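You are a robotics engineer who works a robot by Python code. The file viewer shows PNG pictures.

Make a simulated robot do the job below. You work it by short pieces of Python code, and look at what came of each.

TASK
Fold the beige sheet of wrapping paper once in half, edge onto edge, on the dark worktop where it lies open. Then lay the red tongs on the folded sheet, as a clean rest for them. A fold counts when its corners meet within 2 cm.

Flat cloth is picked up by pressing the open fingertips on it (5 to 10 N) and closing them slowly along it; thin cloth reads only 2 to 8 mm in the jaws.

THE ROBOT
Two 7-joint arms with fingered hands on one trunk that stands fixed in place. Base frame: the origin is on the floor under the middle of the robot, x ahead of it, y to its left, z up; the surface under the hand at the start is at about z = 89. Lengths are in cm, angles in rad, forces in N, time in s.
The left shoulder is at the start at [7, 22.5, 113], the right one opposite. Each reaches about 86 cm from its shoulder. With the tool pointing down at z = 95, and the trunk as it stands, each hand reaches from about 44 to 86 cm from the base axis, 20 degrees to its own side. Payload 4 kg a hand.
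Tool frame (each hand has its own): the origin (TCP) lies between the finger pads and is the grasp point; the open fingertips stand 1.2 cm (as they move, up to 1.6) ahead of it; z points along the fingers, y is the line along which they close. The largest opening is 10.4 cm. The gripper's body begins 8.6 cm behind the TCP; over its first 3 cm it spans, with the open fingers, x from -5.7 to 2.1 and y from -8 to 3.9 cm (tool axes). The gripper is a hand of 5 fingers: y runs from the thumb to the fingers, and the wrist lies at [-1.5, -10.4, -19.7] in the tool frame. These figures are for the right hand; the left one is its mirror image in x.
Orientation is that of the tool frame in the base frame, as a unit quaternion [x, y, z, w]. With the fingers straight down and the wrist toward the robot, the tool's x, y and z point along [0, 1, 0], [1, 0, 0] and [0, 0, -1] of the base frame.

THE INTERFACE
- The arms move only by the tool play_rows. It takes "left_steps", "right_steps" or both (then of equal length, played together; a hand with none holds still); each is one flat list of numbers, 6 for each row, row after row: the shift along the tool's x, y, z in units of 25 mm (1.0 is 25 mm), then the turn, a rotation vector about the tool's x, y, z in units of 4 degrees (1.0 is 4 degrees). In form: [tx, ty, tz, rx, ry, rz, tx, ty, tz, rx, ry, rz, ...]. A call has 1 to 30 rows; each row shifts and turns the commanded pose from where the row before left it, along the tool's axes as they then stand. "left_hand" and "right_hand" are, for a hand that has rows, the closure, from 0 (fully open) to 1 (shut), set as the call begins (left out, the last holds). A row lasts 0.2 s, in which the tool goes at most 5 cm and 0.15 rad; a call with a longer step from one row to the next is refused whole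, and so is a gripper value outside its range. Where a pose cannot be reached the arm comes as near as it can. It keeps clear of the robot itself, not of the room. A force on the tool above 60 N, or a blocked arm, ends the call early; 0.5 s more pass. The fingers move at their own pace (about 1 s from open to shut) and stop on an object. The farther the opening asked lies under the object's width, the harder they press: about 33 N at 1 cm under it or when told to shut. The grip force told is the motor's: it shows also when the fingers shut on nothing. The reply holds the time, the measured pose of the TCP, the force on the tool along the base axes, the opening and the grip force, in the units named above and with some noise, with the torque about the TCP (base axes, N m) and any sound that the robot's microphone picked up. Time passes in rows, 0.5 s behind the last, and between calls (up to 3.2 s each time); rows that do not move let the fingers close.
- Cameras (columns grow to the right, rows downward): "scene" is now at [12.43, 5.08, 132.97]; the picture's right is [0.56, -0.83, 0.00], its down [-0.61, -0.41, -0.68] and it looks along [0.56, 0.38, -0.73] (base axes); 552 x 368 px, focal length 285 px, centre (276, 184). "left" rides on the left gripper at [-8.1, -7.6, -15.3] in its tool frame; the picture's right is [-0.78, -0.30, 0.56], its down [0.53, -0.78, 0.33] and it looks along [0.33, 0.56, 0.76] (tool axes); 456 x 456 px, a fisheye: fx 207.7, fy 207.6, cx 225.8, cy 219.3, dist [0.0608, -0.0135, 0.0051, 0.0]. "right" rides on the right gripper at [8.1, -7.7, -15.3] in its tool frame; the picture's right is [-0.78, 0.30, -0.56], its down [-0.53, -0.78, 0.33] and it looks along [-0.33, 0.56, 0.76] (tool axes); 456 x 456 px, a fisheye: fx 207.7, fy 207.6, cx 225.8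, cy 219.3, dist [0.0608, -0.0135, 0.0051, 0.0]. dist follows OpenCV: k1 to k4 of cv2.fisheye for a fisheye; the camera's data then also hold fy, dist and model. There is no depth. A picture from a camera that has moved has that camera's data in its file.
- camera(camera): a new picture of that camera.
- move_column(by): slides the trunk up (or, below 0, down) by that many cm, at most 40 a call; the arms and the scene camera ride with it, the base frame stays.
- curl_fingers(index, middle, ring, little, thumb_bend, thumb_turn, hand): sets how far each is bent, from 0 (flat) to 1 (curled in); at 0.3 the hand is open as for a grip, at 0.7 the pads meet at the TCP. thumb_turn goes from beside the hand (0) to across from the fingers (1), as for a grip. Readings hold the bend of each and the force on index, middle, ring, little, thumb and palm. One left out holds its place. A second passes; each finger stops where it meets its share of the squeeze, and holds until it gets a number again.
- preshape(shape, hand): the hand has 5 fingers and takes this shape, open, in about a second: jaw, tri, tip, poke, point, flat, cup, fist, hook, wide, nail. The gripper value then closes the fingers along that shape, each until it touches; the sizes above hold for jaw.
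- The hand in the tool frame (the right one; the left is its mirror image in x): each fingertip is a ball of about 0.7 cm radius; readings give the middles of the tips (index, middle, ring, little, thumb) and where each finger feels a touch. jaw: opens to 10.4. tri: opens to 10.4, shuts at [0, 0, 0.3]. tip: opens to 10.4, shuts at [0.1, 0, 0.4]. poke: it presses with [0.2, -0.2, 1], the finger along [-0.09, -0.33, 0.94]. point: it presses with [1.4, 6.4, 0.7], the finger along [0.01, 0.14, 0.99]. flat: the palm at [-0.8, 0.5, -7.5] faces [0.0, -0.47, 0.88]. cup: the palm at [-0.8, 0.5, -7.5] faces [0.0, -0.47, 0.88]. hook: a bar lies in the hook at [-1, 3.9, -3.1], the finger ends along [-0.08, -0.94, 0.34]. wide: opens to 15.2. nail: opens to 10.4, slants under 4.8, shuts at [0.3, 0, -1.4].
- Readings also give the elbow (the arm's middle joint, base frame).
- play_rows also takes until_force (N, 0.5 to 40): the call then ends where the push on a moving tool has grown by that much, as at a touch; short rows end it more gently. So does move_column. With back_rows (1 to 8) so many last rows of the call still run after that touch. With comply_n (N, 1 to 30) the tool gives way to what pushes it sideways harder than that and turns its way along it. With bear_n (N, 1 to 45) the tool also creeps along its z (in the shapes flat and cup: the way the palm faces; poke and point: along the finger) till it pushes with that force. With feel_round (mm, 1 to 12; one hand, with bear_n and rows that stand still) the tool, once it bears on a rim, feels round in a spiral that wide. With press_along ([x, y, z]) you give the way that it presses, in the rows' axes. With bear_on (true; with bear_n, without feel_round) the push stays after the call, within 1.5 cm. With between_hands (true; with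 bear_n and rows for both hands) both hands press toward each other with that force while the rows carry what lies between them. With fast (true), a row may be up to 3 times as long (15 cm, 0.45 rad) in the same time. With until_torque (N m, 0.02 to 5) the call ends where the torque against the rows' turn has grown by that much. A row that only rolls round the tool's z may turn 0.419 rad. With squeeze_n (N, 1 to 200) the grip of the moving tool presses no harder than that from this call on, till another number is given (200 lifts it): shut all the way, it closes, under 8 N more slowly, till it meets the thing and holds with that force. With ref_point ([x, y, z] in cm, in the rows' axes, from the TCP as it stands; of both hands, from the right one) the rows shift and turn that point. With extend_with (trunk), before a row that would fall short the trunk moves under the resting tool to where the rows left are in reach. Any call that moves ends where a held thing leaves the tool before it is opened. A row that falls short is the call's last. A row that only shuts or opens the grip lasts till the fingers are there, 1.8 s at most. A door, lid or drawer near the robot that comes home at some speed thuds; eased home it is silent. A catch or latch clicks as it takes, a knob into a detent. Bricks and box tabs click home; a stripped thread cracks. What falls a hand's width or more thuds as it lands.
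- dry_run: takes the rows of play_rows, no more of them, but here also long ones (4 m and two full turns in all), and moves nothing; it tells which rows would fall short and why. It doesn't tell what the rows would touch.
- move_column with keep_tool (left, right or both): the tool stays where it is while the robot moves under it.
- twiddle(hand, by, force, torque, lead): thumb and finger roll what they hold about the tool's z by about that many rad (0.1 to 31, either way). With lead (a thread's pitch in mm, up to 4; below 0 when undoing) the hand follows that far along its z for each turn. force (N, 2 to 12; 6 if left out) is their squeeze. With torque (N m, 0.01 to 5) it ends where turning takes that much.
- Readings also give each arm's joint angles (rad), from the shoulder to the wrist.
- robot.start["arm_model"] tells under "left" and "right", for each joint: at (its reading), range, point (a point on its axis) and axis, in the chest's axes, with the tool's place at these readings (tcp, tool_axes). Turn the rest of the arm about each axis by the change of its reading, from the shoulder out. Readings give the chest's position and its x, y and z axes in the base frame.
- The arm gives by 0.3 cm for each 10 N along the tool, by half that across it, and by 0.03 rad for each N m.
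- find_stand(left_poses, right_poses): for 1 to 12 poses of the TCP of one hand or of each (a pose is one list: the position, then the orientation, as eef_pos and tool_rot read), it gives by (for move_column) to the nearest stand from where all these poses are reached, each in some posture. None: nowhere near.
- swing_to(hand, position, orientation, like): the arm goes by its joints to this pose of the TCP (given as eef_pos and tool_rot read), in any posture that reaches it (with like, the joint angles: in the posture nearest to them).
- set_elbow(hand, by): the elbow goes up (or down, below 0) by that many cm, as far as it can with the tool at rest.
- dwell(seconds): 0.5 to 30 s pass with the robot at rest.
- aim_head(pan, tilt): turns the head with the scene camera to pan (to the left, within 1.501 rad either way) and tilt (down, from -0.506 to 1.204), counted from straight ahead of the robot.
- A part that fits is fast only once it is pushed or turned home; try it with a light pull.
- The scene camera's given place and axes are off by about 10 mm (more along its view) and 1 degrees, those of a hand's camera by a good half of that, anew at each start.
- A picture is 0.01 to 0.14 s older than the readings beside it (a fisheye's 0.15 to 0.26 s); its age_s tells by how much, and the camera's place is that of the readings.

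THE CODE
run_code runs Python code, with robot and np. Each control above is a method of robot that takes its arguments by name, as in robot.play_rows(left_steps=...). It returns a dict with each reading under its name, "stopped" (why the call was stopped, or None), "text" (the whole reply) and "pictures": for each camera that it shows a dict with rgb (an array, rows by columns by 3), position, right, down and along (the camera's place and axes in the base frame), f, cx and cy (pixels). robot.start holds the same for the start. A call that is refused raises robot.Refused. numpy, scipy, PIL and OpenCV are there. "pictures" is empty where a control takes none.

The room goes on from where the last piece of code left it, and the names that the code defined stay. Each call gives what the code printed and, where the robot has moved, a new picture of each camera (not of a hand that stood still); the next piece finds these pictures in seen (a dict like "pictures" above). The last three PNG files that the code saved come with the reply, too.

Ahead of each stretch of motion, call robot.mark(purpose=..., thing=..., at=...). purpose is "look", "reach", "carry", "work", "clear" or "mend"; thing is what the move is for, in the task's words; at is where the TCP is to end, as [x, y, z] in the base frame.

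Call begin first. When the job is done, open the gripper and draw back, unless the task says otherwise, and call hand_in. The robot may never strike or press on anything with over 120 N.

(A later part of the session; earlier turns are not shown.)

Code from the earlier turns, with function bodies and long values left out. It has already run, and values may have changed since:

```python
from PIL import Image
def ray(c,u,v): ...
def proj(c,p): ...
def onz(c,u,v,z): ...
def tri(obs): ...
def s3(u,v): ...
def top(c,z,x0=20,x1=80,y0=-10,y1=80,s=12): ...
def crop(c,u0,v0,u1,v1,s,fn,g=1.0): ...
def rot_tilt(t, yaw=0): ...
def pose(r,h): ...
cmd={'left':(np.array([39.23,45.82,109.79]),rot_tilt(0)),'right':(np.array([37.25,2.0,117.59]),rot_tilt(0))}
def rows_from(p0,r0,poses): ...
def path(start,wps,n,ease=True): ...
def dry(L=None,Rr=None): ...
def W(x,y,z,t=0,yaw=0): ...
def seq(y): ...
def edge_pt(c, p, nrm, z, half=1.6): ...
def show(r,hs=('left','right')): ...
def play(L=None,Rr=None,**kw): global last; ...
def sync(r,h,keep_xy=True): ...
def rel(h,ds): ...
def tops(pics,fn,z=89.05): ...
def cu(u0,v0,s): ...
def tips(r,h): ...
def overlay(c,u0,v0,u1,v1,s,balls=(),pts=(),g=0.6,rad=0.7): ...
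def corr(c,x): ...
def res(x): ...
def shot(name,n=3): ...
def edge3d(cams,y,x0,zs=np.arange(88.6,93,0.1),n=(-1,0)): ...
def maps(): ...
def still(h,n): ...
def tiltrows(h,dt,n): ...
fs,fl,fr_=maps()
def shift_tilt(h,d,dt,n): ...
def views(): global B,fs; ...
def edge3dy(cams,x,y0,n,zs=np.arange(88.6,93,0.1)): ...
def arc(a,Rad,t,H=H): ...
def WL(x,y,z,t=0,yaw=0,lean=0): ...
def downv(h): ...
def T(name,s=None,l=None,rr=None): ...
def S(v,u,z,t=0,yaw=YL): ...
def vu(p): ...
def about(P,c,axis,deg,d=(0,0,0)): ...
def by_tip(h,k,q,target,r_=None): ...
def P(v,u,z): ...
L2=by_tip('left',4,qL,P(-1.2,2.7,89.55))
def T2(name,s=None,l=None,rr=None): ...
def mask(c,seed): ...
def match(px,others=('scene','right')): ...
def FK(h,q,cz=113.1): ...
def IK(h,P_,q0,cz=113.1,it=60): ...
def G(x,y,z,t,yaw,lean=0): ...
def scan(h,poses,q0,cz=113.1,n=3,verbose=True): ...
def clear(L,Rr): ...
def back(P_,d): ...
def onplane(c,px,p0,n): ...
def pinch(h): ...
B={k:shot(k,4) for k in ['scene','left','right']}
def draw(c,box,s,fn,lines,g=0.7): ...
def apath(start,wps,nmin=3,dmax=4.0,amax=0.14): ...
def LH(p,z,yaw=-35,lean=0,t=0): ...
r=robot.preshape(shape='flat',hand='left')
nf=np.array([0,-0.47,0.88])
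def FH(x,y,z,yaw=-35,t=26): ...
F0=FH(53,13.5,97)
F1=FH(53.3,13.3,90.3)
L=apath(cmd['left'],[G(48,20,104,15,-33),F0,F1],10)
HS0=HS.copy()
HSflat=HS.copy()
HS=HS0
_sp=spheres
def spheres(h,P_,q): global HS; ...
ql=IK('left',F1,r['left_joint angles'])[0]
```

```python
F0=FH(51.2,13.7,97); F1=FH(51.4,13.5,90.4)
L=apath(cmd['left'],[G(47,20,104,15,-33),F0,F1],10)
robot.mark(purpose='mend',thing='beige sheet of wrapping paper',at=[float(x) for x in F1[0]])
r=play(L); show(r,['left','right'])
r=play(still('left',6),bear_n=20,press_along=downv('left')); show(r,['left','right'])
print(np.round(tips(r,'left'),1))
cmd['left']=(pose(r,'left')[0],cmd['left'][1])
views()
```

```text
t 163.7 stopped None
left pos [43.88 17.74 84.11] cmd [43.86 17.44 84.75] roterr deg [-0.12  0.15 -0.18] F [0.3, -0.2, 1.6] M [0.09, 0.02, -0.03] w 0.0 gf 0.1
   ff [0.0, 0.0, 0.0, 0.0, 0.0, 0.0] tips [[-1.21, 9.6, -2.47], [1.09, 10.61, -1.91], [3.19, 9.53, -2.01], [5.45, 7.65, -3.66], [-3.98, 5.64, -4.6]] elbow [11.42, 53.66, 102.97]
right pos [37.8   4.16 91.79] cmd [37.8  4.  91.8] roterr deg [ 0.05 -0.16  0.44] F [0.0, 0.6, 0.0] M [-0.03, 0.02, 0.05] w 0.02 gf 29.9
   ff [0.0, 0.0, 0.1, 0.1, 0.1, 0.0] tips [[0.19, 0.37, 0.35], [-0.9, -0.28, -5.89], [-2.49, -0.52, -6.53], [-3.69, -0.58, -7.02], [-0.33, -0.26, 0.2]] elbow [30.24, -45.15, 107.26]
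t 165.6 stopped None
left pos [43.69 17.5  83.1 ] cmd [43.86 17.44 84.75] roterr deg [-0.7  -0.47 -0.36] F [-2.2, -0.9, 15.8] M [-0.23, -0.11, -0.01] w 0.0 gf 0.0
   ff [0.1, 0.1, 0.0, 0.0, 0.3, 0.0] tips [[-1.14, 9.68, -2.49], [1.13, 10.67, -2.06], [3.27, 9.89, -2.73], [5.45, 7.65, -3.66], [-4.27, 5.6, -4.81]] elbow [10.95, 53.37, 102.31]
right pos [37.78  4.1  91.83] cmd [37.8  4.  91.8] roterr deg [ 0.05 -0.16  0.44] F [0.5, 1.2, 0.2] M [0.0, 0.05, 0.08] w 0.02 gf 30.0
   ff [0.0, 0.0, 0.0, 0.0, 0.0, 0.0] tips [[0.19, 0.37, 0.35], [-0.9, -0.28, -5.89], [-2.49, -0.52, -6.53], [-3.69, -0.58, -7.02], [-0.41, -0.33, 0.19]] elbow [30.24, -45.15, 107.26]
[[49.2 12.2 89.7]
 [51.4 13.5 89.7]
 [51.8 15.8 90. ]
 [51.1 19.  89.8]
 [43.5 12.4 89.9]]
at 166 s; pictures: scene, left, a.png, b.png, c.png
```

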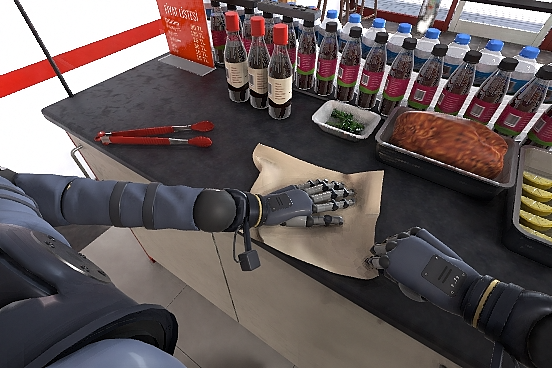

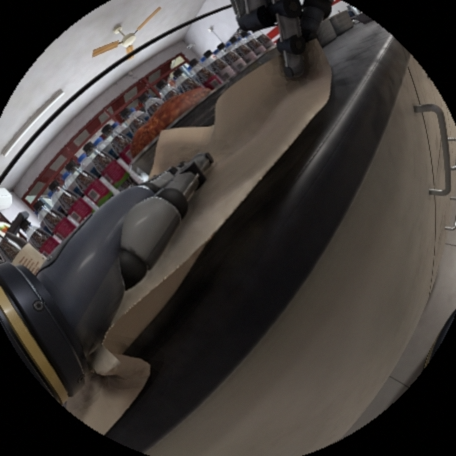

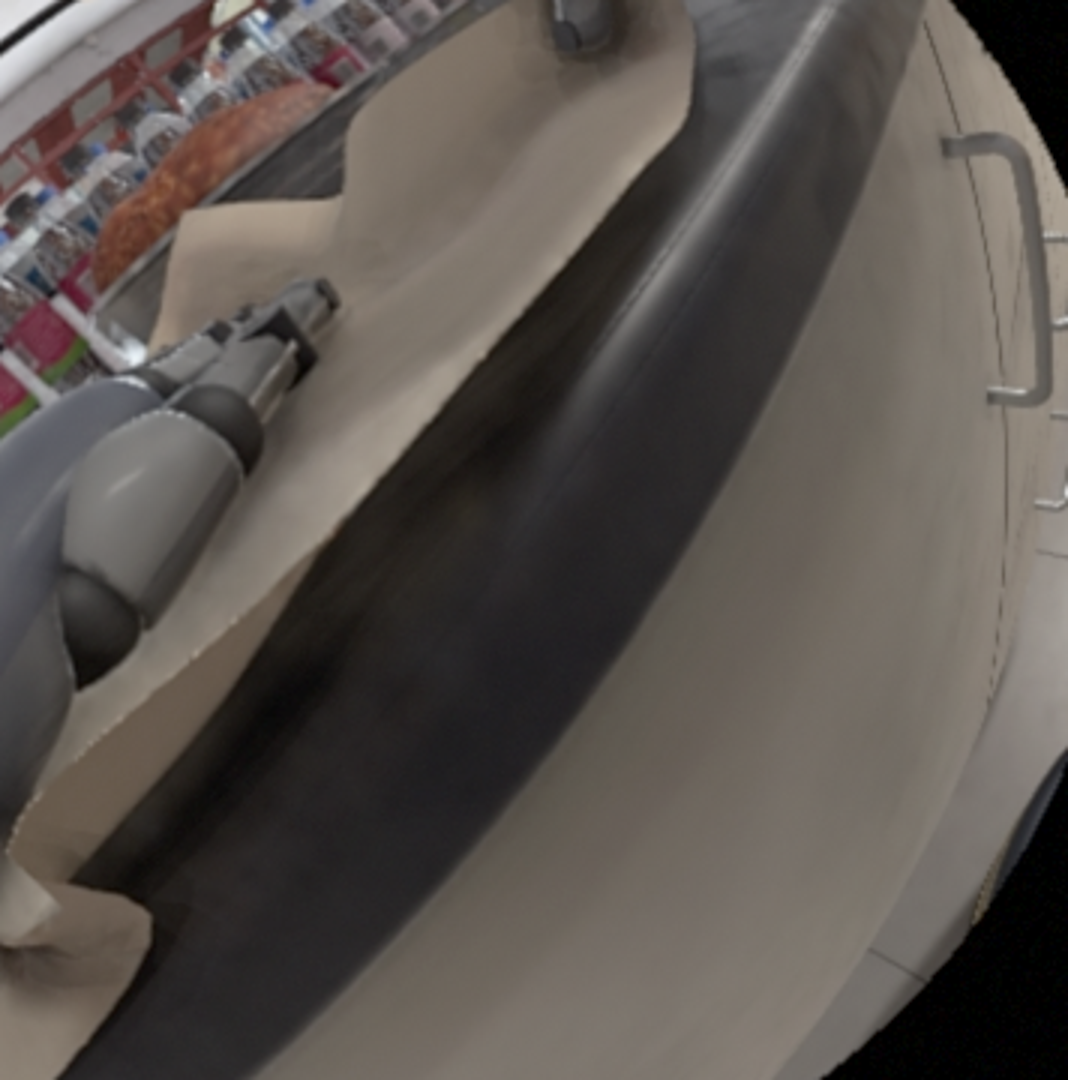

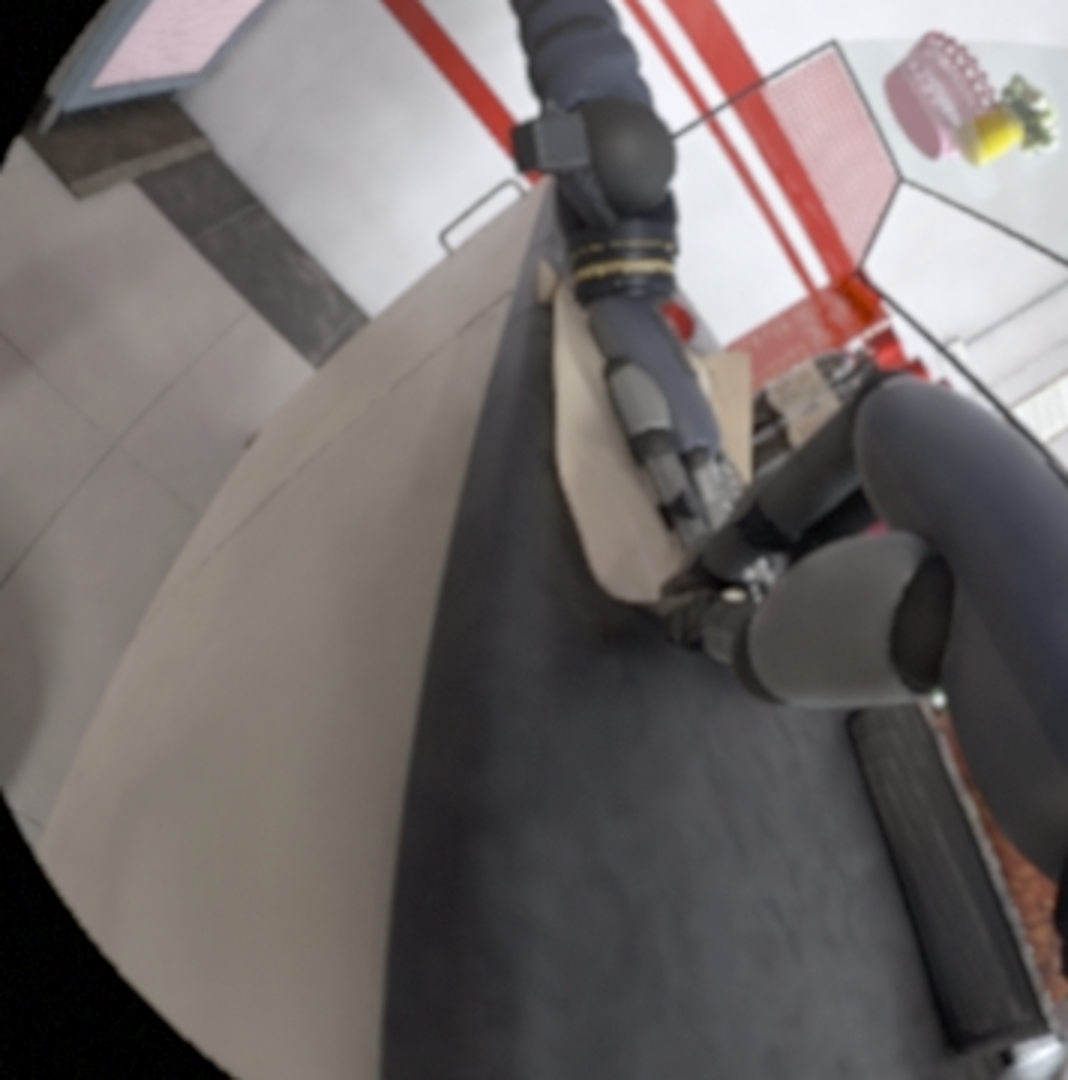

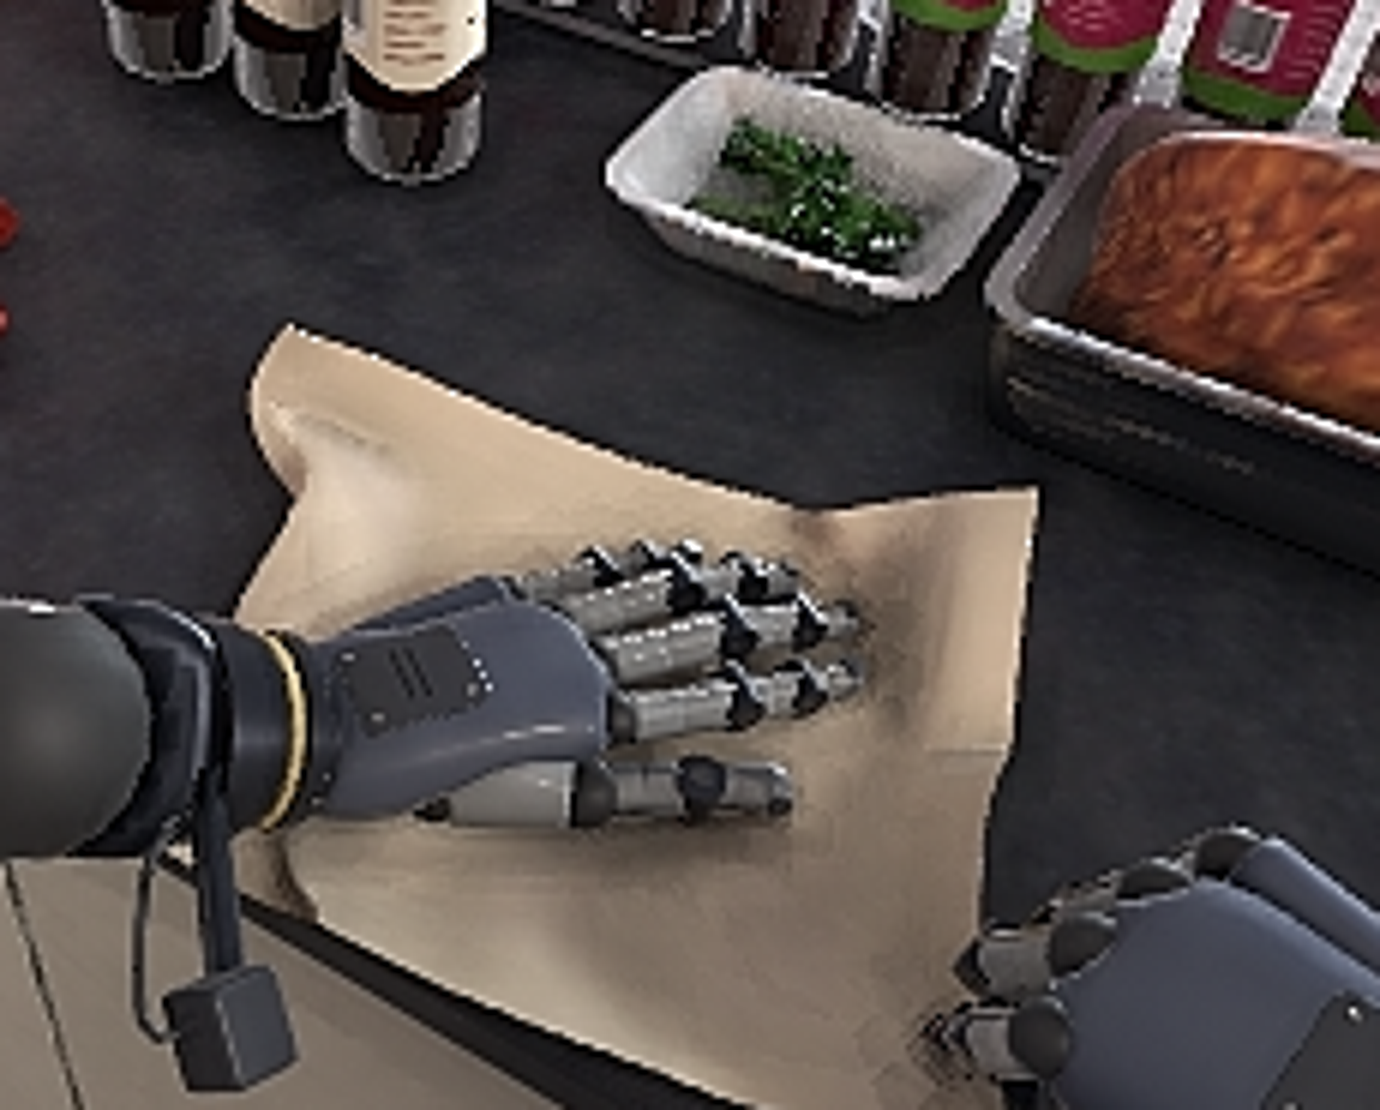

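```python
d_=np.array([np.cos(np.radians(70)),np.sin(np.radians(70)),0])
L=rel('left',[d_*1.1*i for i in range(1,16)])
print(dry(L,None))
robot.mark(purpose='mend',thing='beige sheet of wrapping paper',at=[float(x) for x in L[-1][0]])
r=play(L,bear_n=15,press_along=downv('left')); show(r,['left','right'])
print(np.round(tips(r,'left'),1))
cmd['left']=(pose(r,'left')[0],cmd['left'][1])
views()
```

```text
every row is in reach
left fingertips at the last pose, as now bent (base frame): [[55.1, 28.0, 88.6], [57.3, 29.2, 88.6], [57.8, 31.6, 88.7], [57.0, 34.8, 88.6], [49.6, 28.3, 88.7]]
t 169.2 stopped None
left pos [49.41 32.52 83.  ] cmd [49.33 33.   83.1 ] roterr deg [-0.24 -0.88 -0.32] F [-2.7, -10.5, 18.5] M [0.36, 0.0, 0.19] w 9.61 gf 0.1
   ff [2.4, 1.7, 0.4, 0.1, 0.2, 0.0] tips [[-0.96, 9.58, -2.41], [1.13, 10.56, -1.83], [3.31, 9.76, -2.44], [5.52, 7.55, -3.59], [-3.84, 5.76, -4.74]] elbow [10.99, 55.17, 111.52]
right pos [37.72  4.22 91.73] cmd [37.8  4.  91.8] roterr deg [ 0.45 -0.13  0.28] F [3.1, 9.6, 0.2] M [0.11, -0.06, 0.05] w 0.02 gf 30.0
   ff [0.0, 0.1, 0.1, 0.0, 0.1, 0.1] tips [[0.27, 0.79, 0.55], [-0.93, -0.16, -5.86], [-2.49, -0.52, -6.53], [-3.69, -0.58, -7.02], [-0.49, 0.2, 0.12]] elbow [30.37, -45.28, 107.32]
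[[54.9 27.4 89.5]
 [57.1 28.4 89.4]
 [57.5 30.8 89.6]
 [56.8 34.  89.6]
 [49.6 27.6 89.8]]
at 170 s; pictures: scene, left, a.png, b.png, c.png
```

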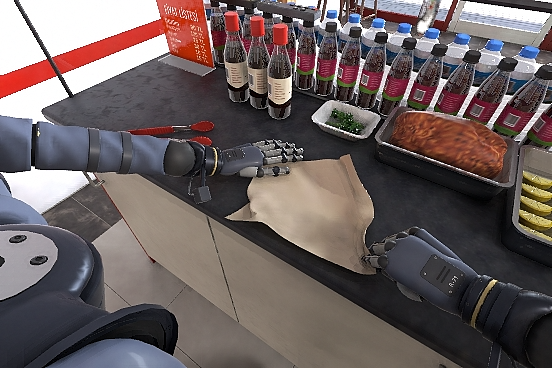

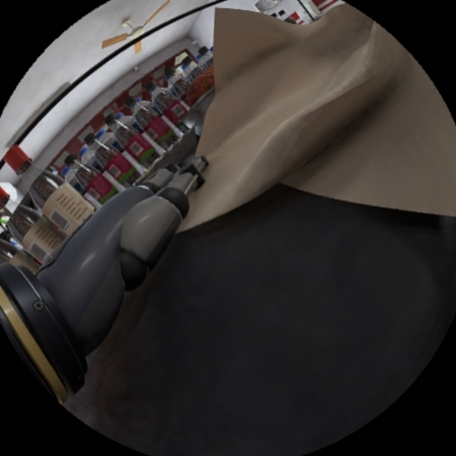

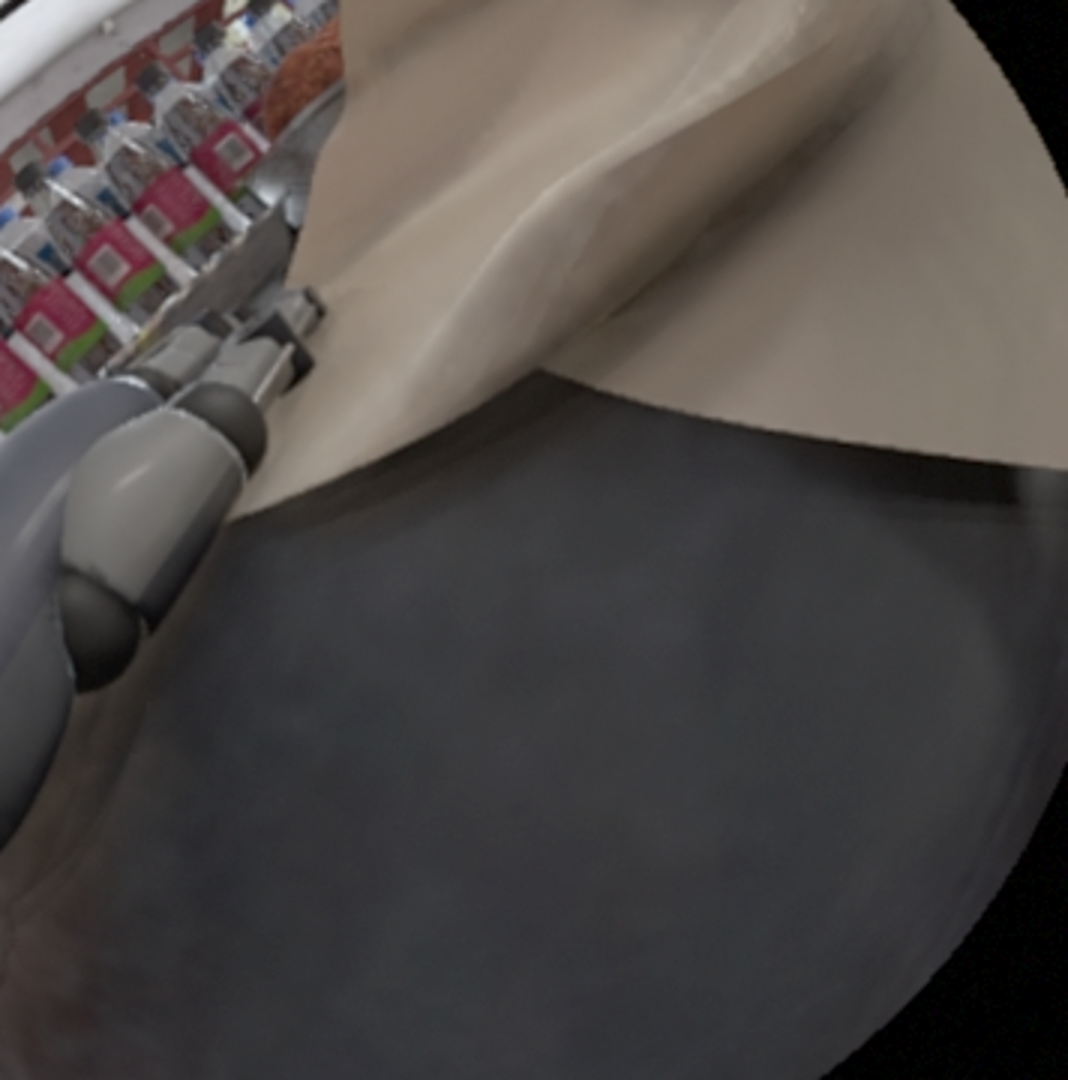

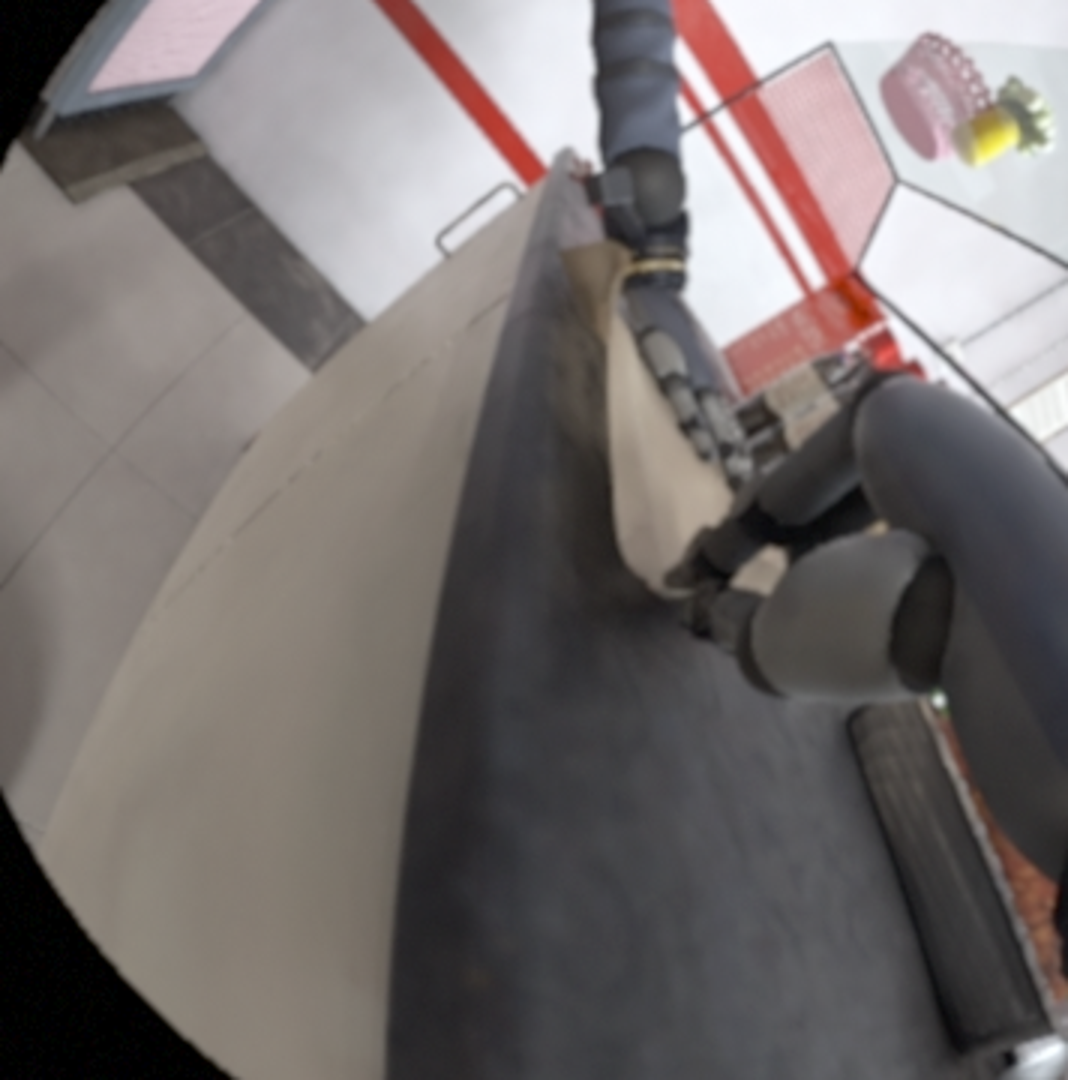

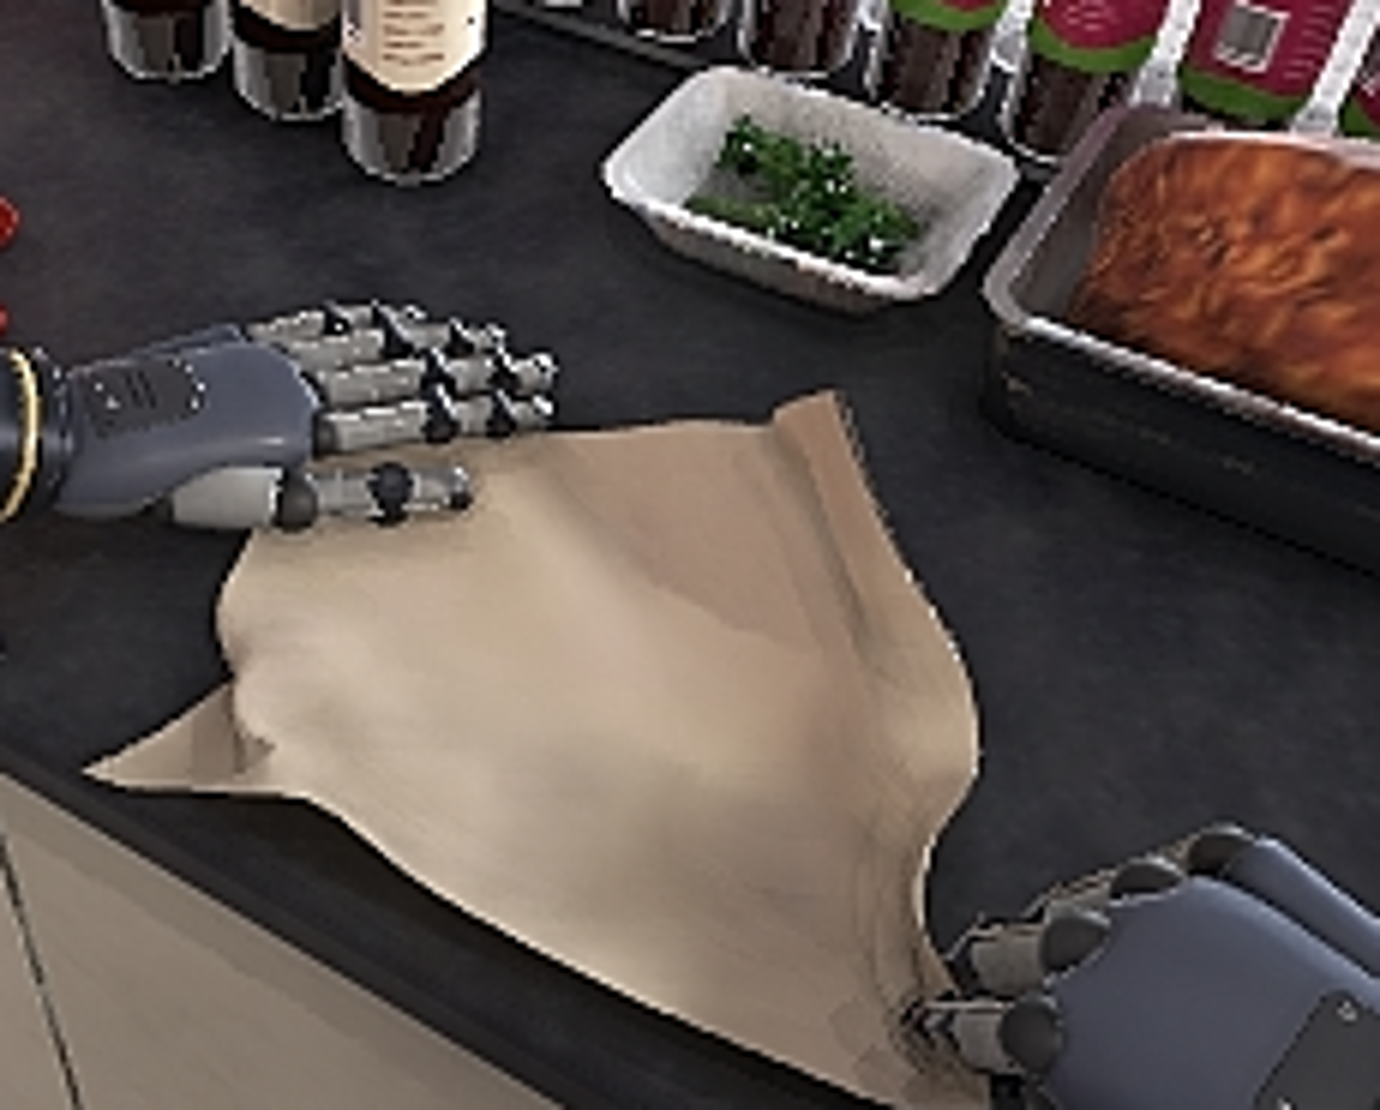

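```python
p0,q0=cmd['left']
L=apath(cmd['left'],[(p0+[-0.3,-0.8,3],q0),G(48,36,100,5,-35)],7)
robot.mark(purpose='mend',thing='beige sheet of wrapping paper',at=[48,36,100])
r=play(L); show(r,['left','right'])
if r['stopped']: cmd['left']=pose(r,'left')
views()
crop(B['left'],156,60,456,360,4,'a.png',0.7)
```

```text
t 171.6 stopped None
left pos [48.08 36.8  99.34] cmd [ 48.  36. 100.] roterr deg [-0.55 -0.01 -0.04] F [0.8, -1.0, 0.3] M [-0.02, 0.02, -0.03] w 9.61 gf 0.1
   ff [0.0, 0.0, 0.1, 0.0, 0.0, 0.0] tips [[-1.07, 9.61, -2.37], [1.13, 10.56, -1.83], [3.31, 9.76, -2.44], [5.52, 7.55, -3.59], [-4.11, 5.56, -4.65]] elbow [10.28, 55.47, 113.88]
right pos [37.81  4.2  91.62] cmd [37.8  4.  91.8] roterr deg [0.14 0.18 0.06] F [0.4, 0.0, 0.3] M [0.01, 0.0, -0.01] w 0.02 gf 29.7
   ff [0.1, 0.0, 0.0, 0.1, 0.0, 0.0] tips [[0.59, -2.15, -0.76], [-0.84, 0.01, -5.86], [-2.49, -0.52, -6.53], [-3.69, -0.58, -7.02], [-0.54, 1.2, -0.41]] elbow [29.92, -45.32, 107.16]
at 172 s; pictures: scene, left, b.png, c.png, a.png
```

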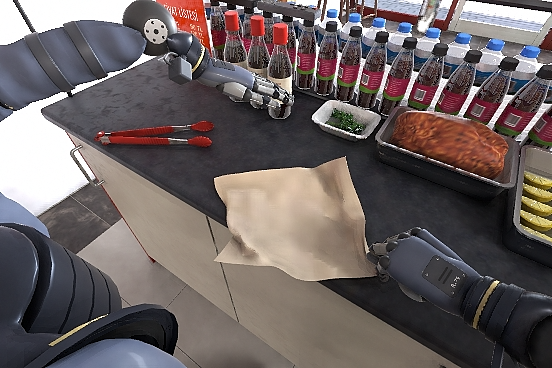

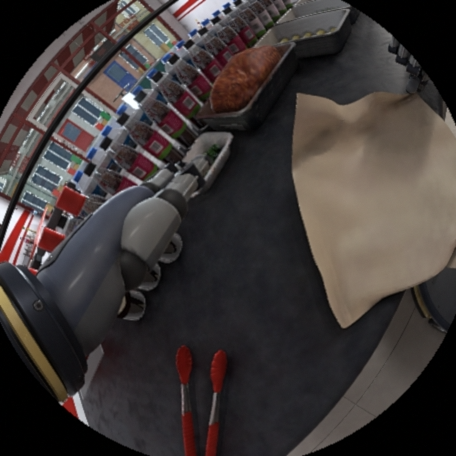

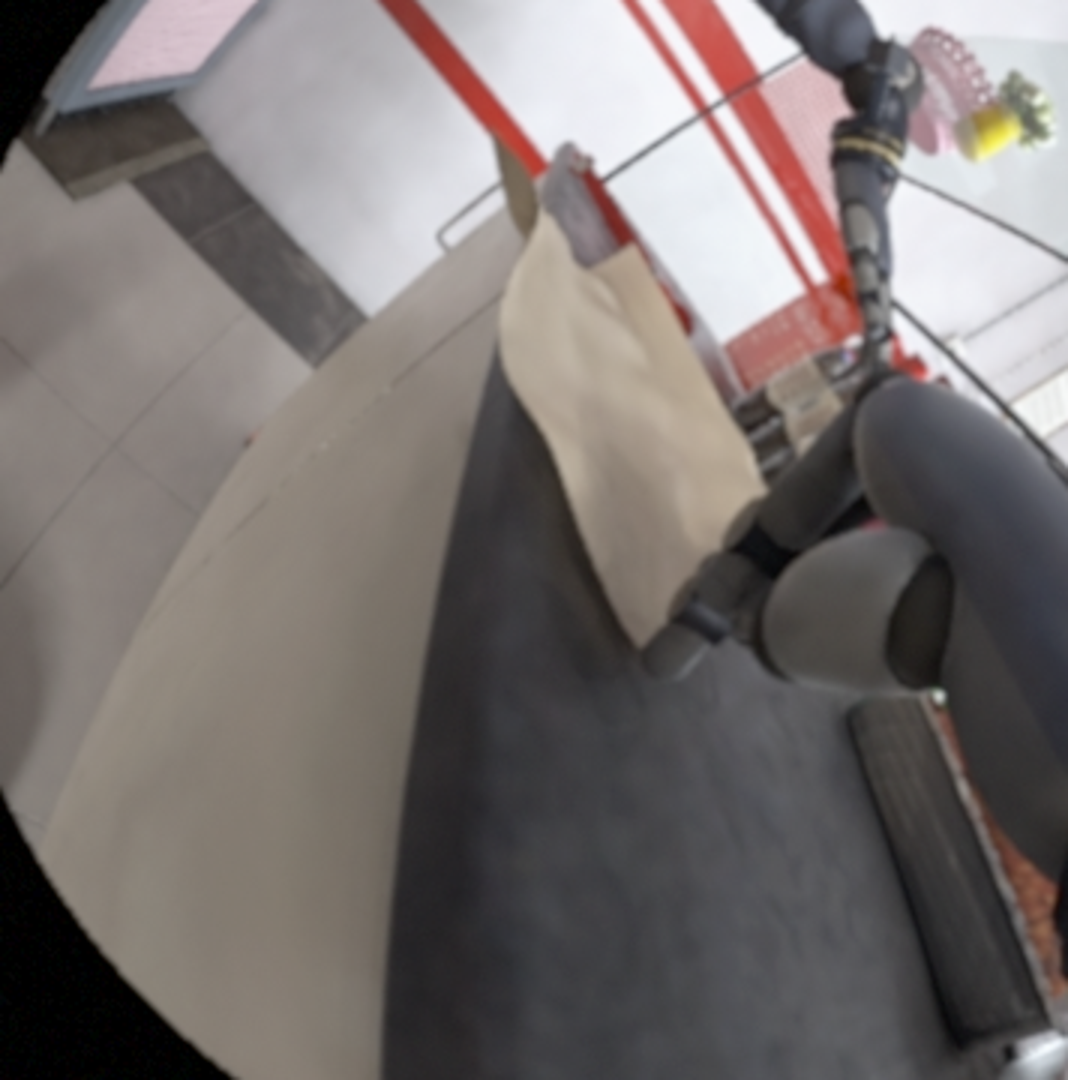

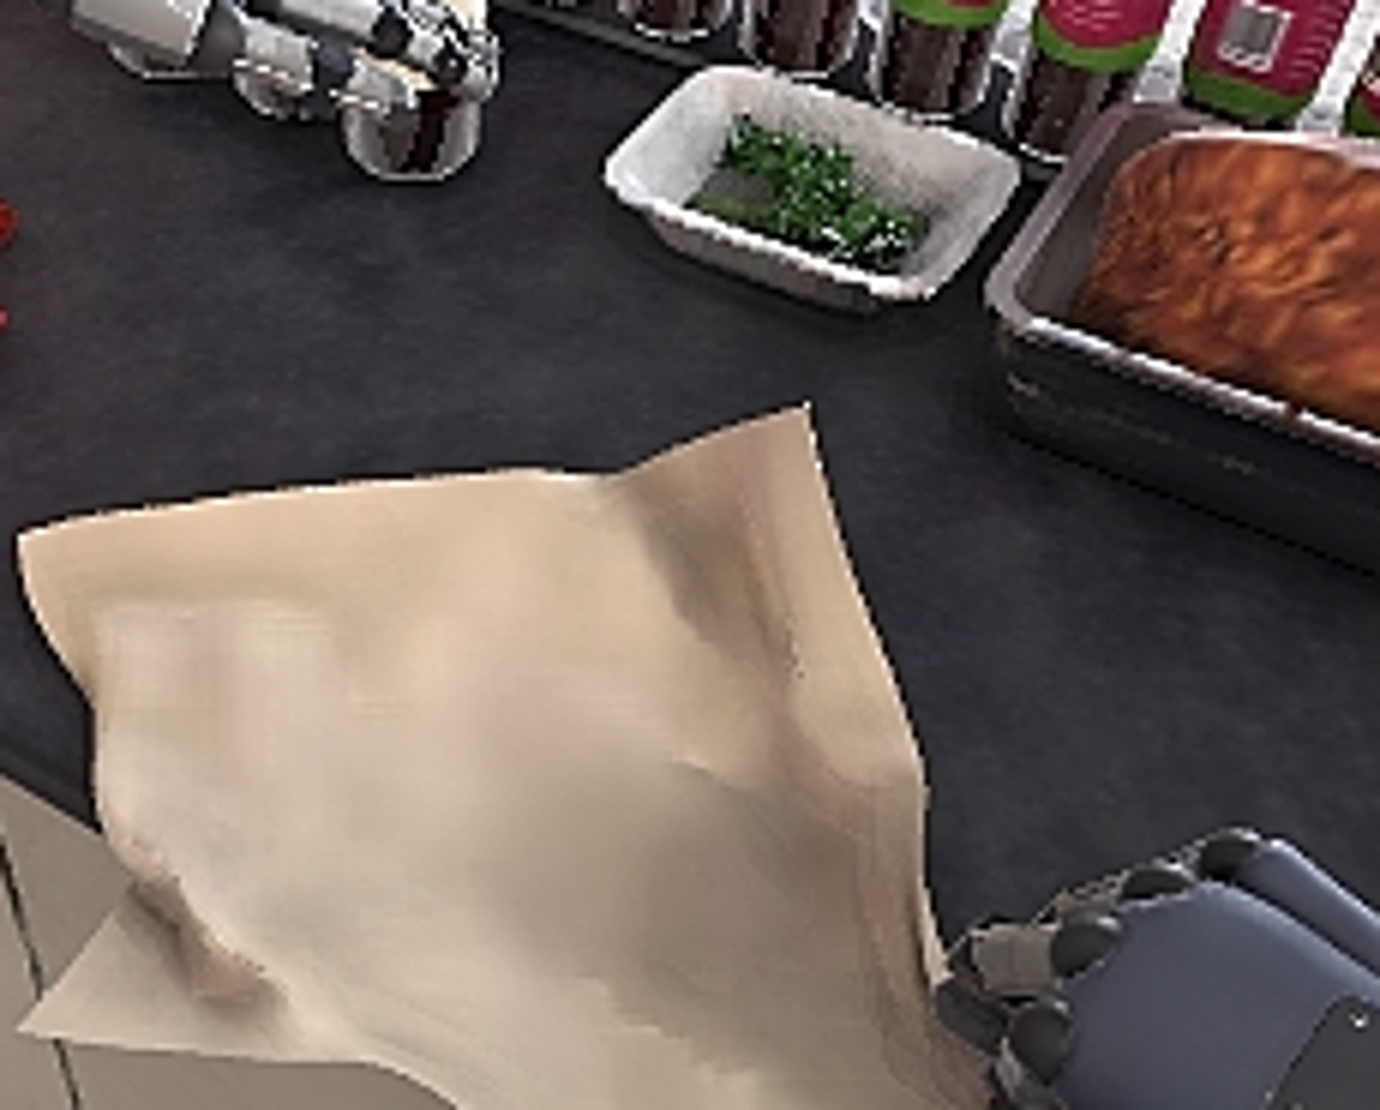

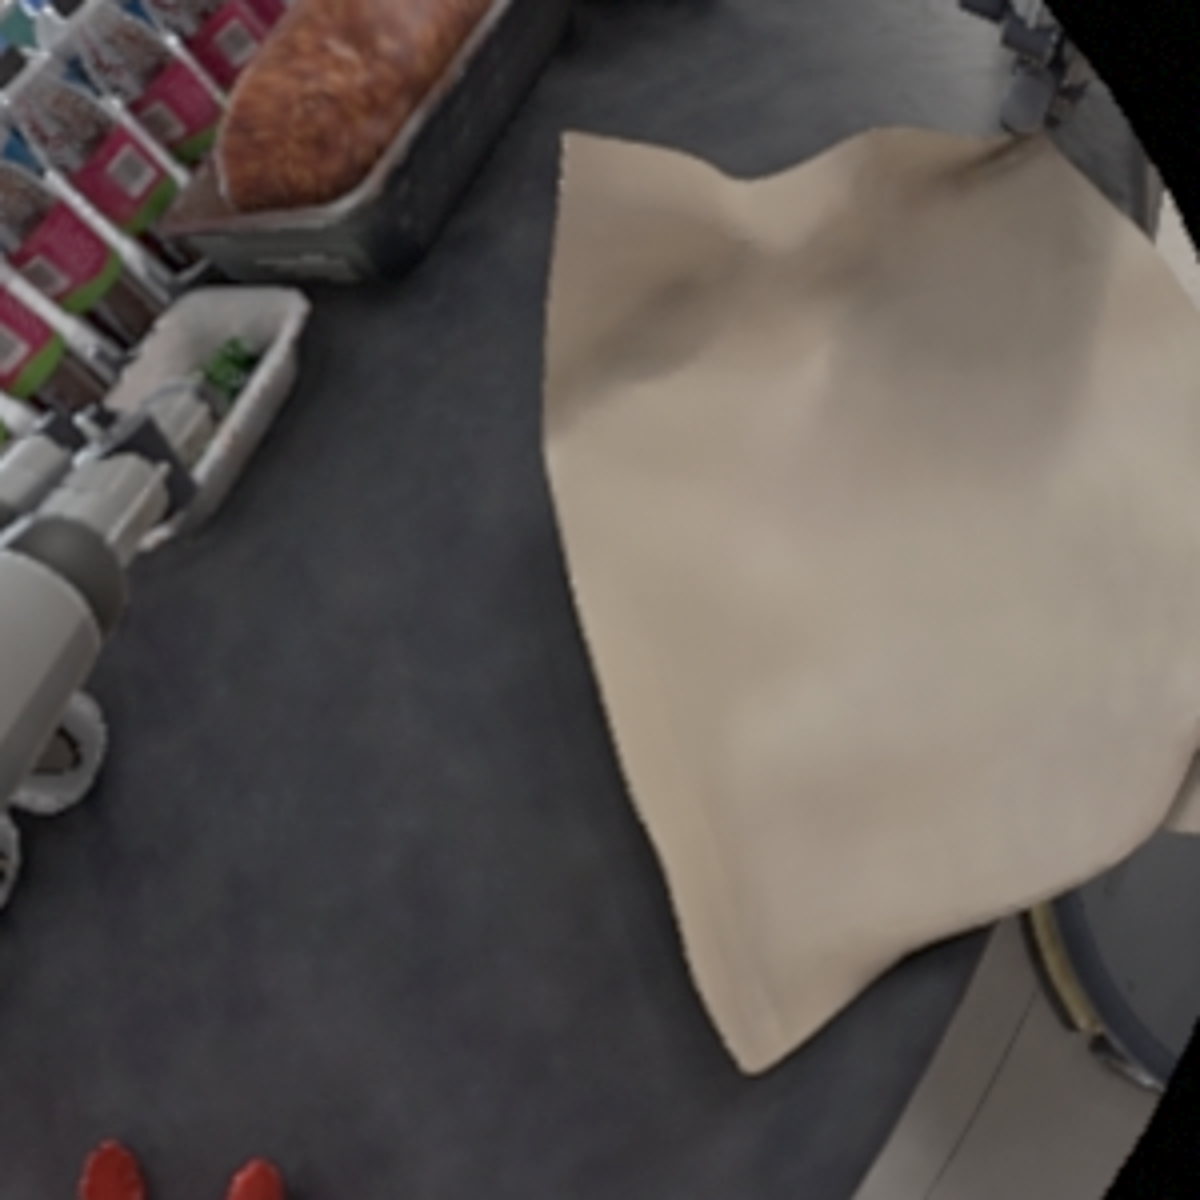

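```python
zl=cu(156,60,4)
def T3(name,s=None,l=None,rr=None):
    o=[]
    if s: o.append((B['scene'],*fs(*s)))
    if l: o.append((B['left'],*zl(*l)))
    if rr: o.append((B['right'],*fr_(*rr)))
    p,e=tri(o); print(name,np.round(p,1),'err',np.round(np.abs(e).max(),1)); return p
FR=T3('FR',(808,402),(564,130)); FL=T3('FL',(17,537),(752,1077),(637,245)); NL=T3('NL',(17,1030),None,(492,133)); NR=T3('NR',None,(1045,138),(641,650))
T3('valley far',(622,472),(548,440)); T3('right edge mid',(925,785),(880,128))
for a,b in (('NR','FR'),('FR','FL'),('FL','NL'),('NL','NR'),('NR','FL'),('FR','NL')):
    d=globals()[b]-globals()[a]; print(a,b,round(np.linalg.norm(d),1),round(np.degrees(np.arctan2(d[1],d[0])),0))
Image.fromarray(top(B['scene'],89.5,20,72,-8,55,16)).save('c.png')
crop(B['scene'],190,130,410,300,6,'d.png')
```

```text
FR [50.3 15.9 99.3] err 0.6
FL [37.1 36.6 93.3] err 0.9
NL [24.5 25.4 92. ] err 1.3
NR [37.5  3.1 90.1] err 0.1
valley far [51.5 22.2 91.7] err 2.4
right edge mid [43.1  8.3 93.9] err 1.5
NR FR 20.3 45.0
FR FL 25.2 122.0
FL NL 16.9 -139.0
NL NR 25.9 -60.0
NR FL 33.6 91.0
FR NL 28.4 160.0
at 172 s; pictures: c.png, d.png
```

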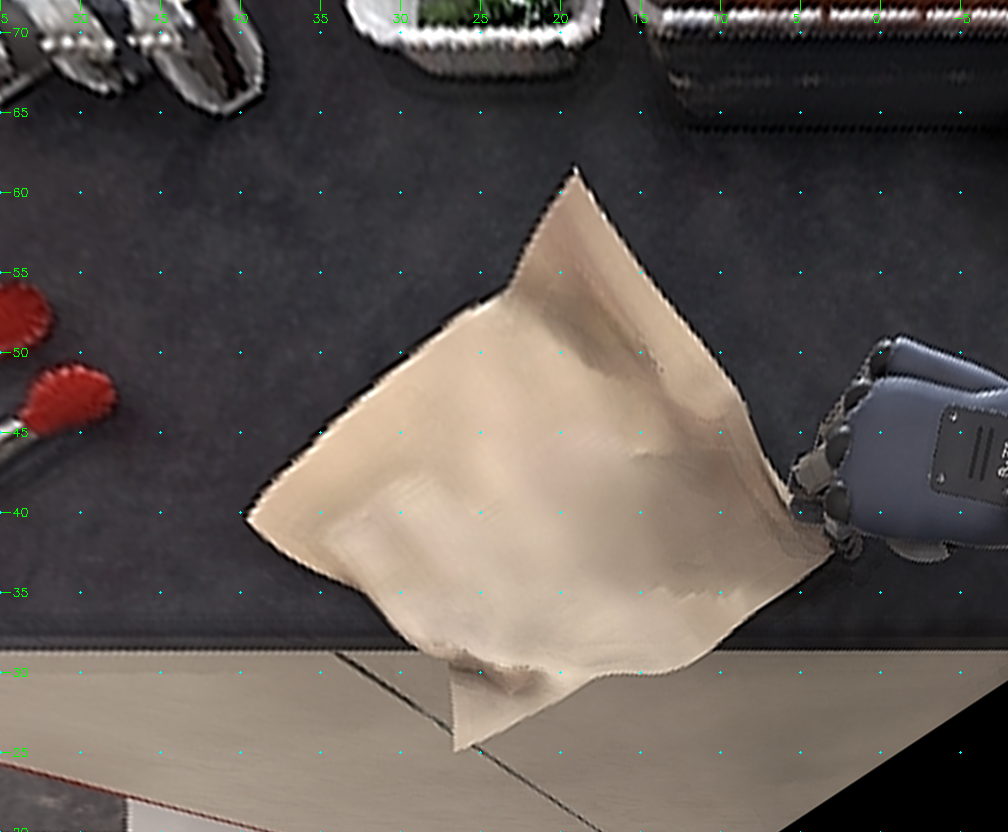

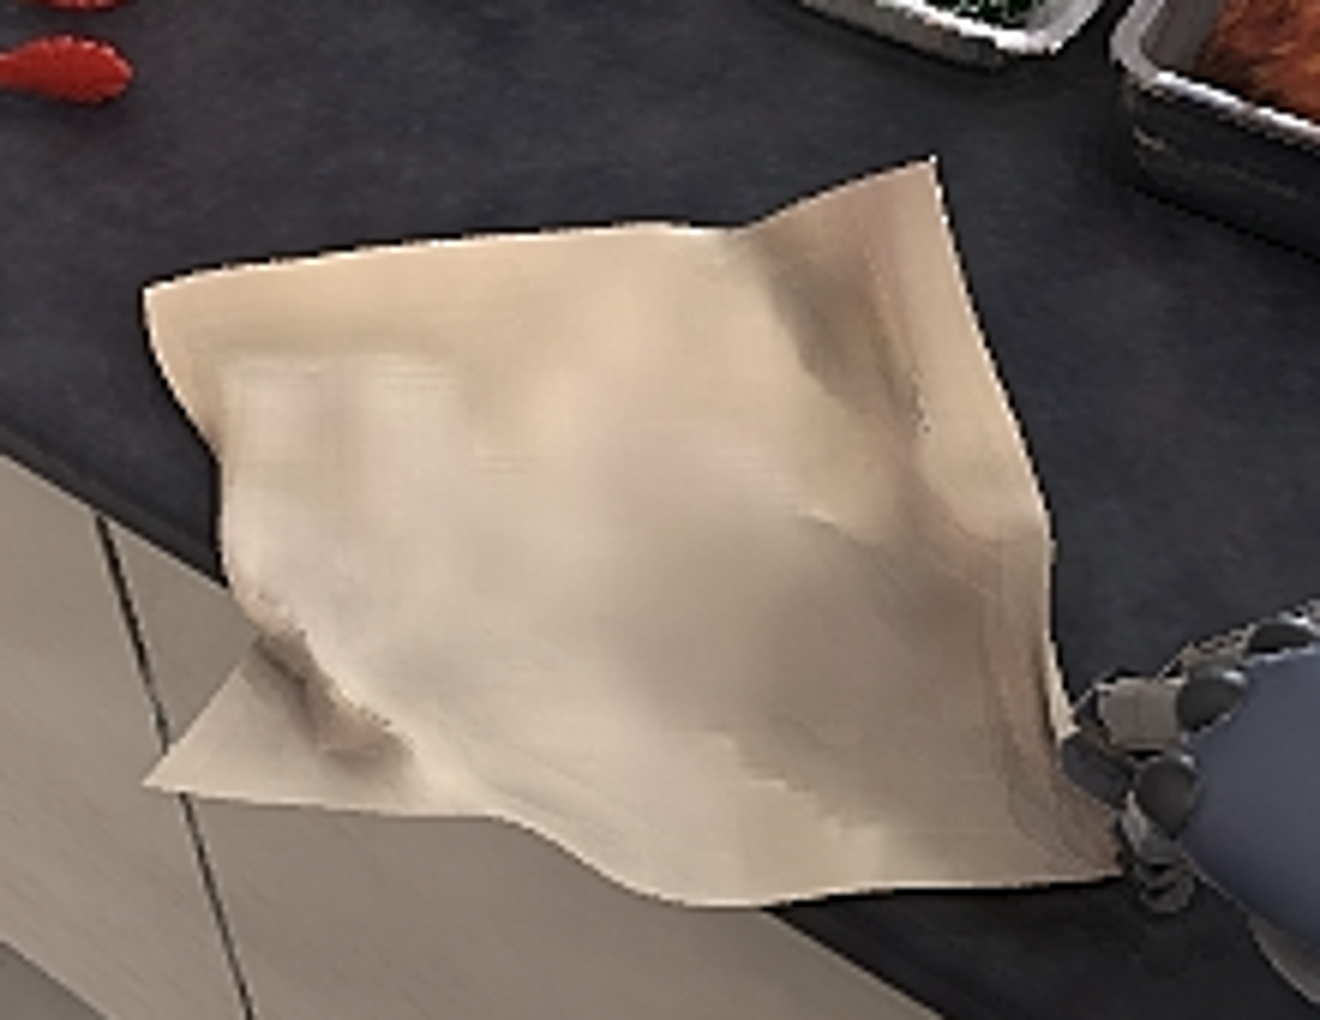

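```python
cmd['right']=pose(r,'right'); cmd['left']=pose(r,'left')
Rr=apath(cmd['right'],[G(37.3,0,94.5,27,85,-18),WL(47,-10,98,0,5,20)],12)
A0=FH(45,21,96,-35,10); A1=FH(45,21,90.1,-35,10); A2=FH(55.5,15,90.1,-75,10)
L=apath(cmd['left'],[A0,A1],len(Rr)); 
print(len(L),len(Rr)); print(dry(L,Rr)); clear(L,Rr)
L2=path(A1,[A2],12); print(dry(L+L2,None))
for P_ in (A1,A2):
    print([np.round(P_[0]+P_[1].apply(p_),1).tolist() for p_ in ([1.5,-10.4,-19.7],[-8.1,-7.6,-15.3],[0.8,0.5,-7.5])], np.round(P_[0]+P_[1].apply(r['left_fingertips']),1).tolist())
```

```text
19 19
left hand would fall short: row 12 (row 12: joint 4 at its end (1 is at the shoulder); short by 1.1 cm and 0.0 rad; another posture of the arm reaches the last pose; with extend_with the robot looks for a place from which the rows are in reach)
right hand would fall short: row 9 (row 9: joint 4 at its end (1 is at the shoulder); short by 0.6 cm and 0.052 rad; another posture of the arm reaches the last pose; with extend_with the robot looks for a place from which the rows are in reach)
left fingertips at the last pose, as now bent (base frame): [[43.2, 19.7, 90.8], [45.4, 20.9, 90.5], [45.8, 23.2, 90.9], [45.2, 26.4, 91.7], [38.0, 19.7, 92.4]]
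right fingertips at the last pose, as now bent (base frame): [[44.9, -9.9, 99.1], [47.3, -12.9, 103.3], [46.9, -14.6, 103.4], [46.9, -15.9, 103.4], [48.3, -10.5, 98.3]]
gap between the arms: [26.3, 25.7, 25.1, 24.3, 23.5, 22.7, 22.0, 21.6, 21.5, 21.7, 22.2, 22.9, 23.7, 24.6, 25.5, 26.4, 27.2, 27.9, 28.4] 
lowest non-tip part: 90.1
Traceback (most recent call last):
  File "code85", line 6, in <module>
    L2=path(A1,[A2],12); print(dry(L+L2,None))
                               ~~~^^^^^^^^^^^
  File "code4", line 26, in dry
    r=robot.dry_run(**kw); return r['text']
Refused: steps must be a list of 6 to 180 entries
at 172 s; pictures: scene
```

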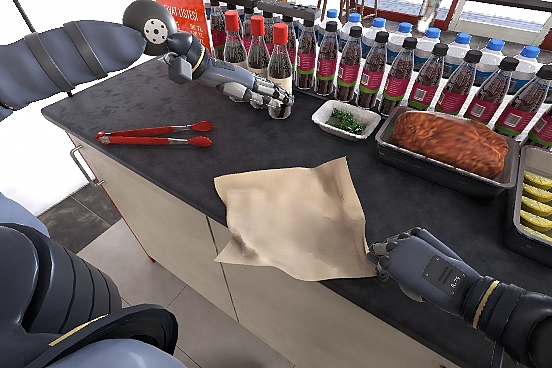

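```python
Rr=apath(cmd['right'],[G(39,0.5,94.5,24,84,-14),WL(51,-8,99,0,5,20)],12)
A0=FH(47,22.5,95.5,-42,12); A1=FH(47,22.5,90.1,-42,12); A2=FH(57.8,15,90.1,-82,12)
L=apath(cmd['left'],[A0,A1],len(Rr)); 
print(len(L),len(Rr)); print(dry(L,Rr)); clear(L,Rr)
L2=path(A1,[A2],12); print(dry(L[2::3]+L2,None))
for P_ in (A1,A2):
    print([np.round(P_[0]+P_[1].apply(p_),1).tolist() for p_ in ([1.5,-10.4,-19.7],[-8.1,-7.6,-15.3],[0.8,0.5,-7.5])], np.round(P_[0]+P_[1].apply(r['left_fingertips']),1).tolist())
```

```text
18 18
every row is in reach
left fingertips at the last pose, as now bent (base frame): [[45.1, 21.4, 90.8], [47.4, 22.3, 90.5], [48.1, 24.6, 90.9], [47.8, 27.9, 91.6], [39.8, 22.1, 92.2]]
right fingertips at the last pose, as now bent (base frame): [[48.9, -7.9, 100.1], [51.3, -10.8, 104.4], [50.9, -12.6, 104.4], [50.9, -13.9, 104.4], [52.3, -8.5, 99.3]]
gap between the arms: [26.2, 25.5, 24.7, 23.8, 23.0, 22.3, 22.0, 22.0, 22.0, 22.2, 22.8, 23.6, 24.6, 25.7, 26.7, 27.6, 28.4, 28.8] 
lowest non-tip part: 89.8
every row is in reach
left fingertips at the last pose, as now bent (base frame): [[55.6, 15.5, 90.8], [57.9, 14.7, 90.5], [59.9, 16.0, 90.8], [61.8, 18.7, 91.6], [52.0, 19.4, 92.2]]
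[[29.6, 38.7, 103.8], [25.9, 29.2, 100.0], [38.9, 29.4, 94.1]] [[45.1, 21.3, 91.0], [47.3, 22.3, 90.6], [48.1, 24.5, 91.1], [47.8, 27.7, 91.7], [39.7, 22.0, 92.4]]
[[54.9, 38.6, 103.8], [45.9, 33.7, 100.0], [56.0, 25.5, 94.1]] [[55.6, 15.3, 91.0], [57.9, 14.6, 90.6], [59.9, 15.8, 91.1], [61.8, 18.5, 91.7], [51.9, 19.3, 92.4]]
at 172 s; pictures: scene
```

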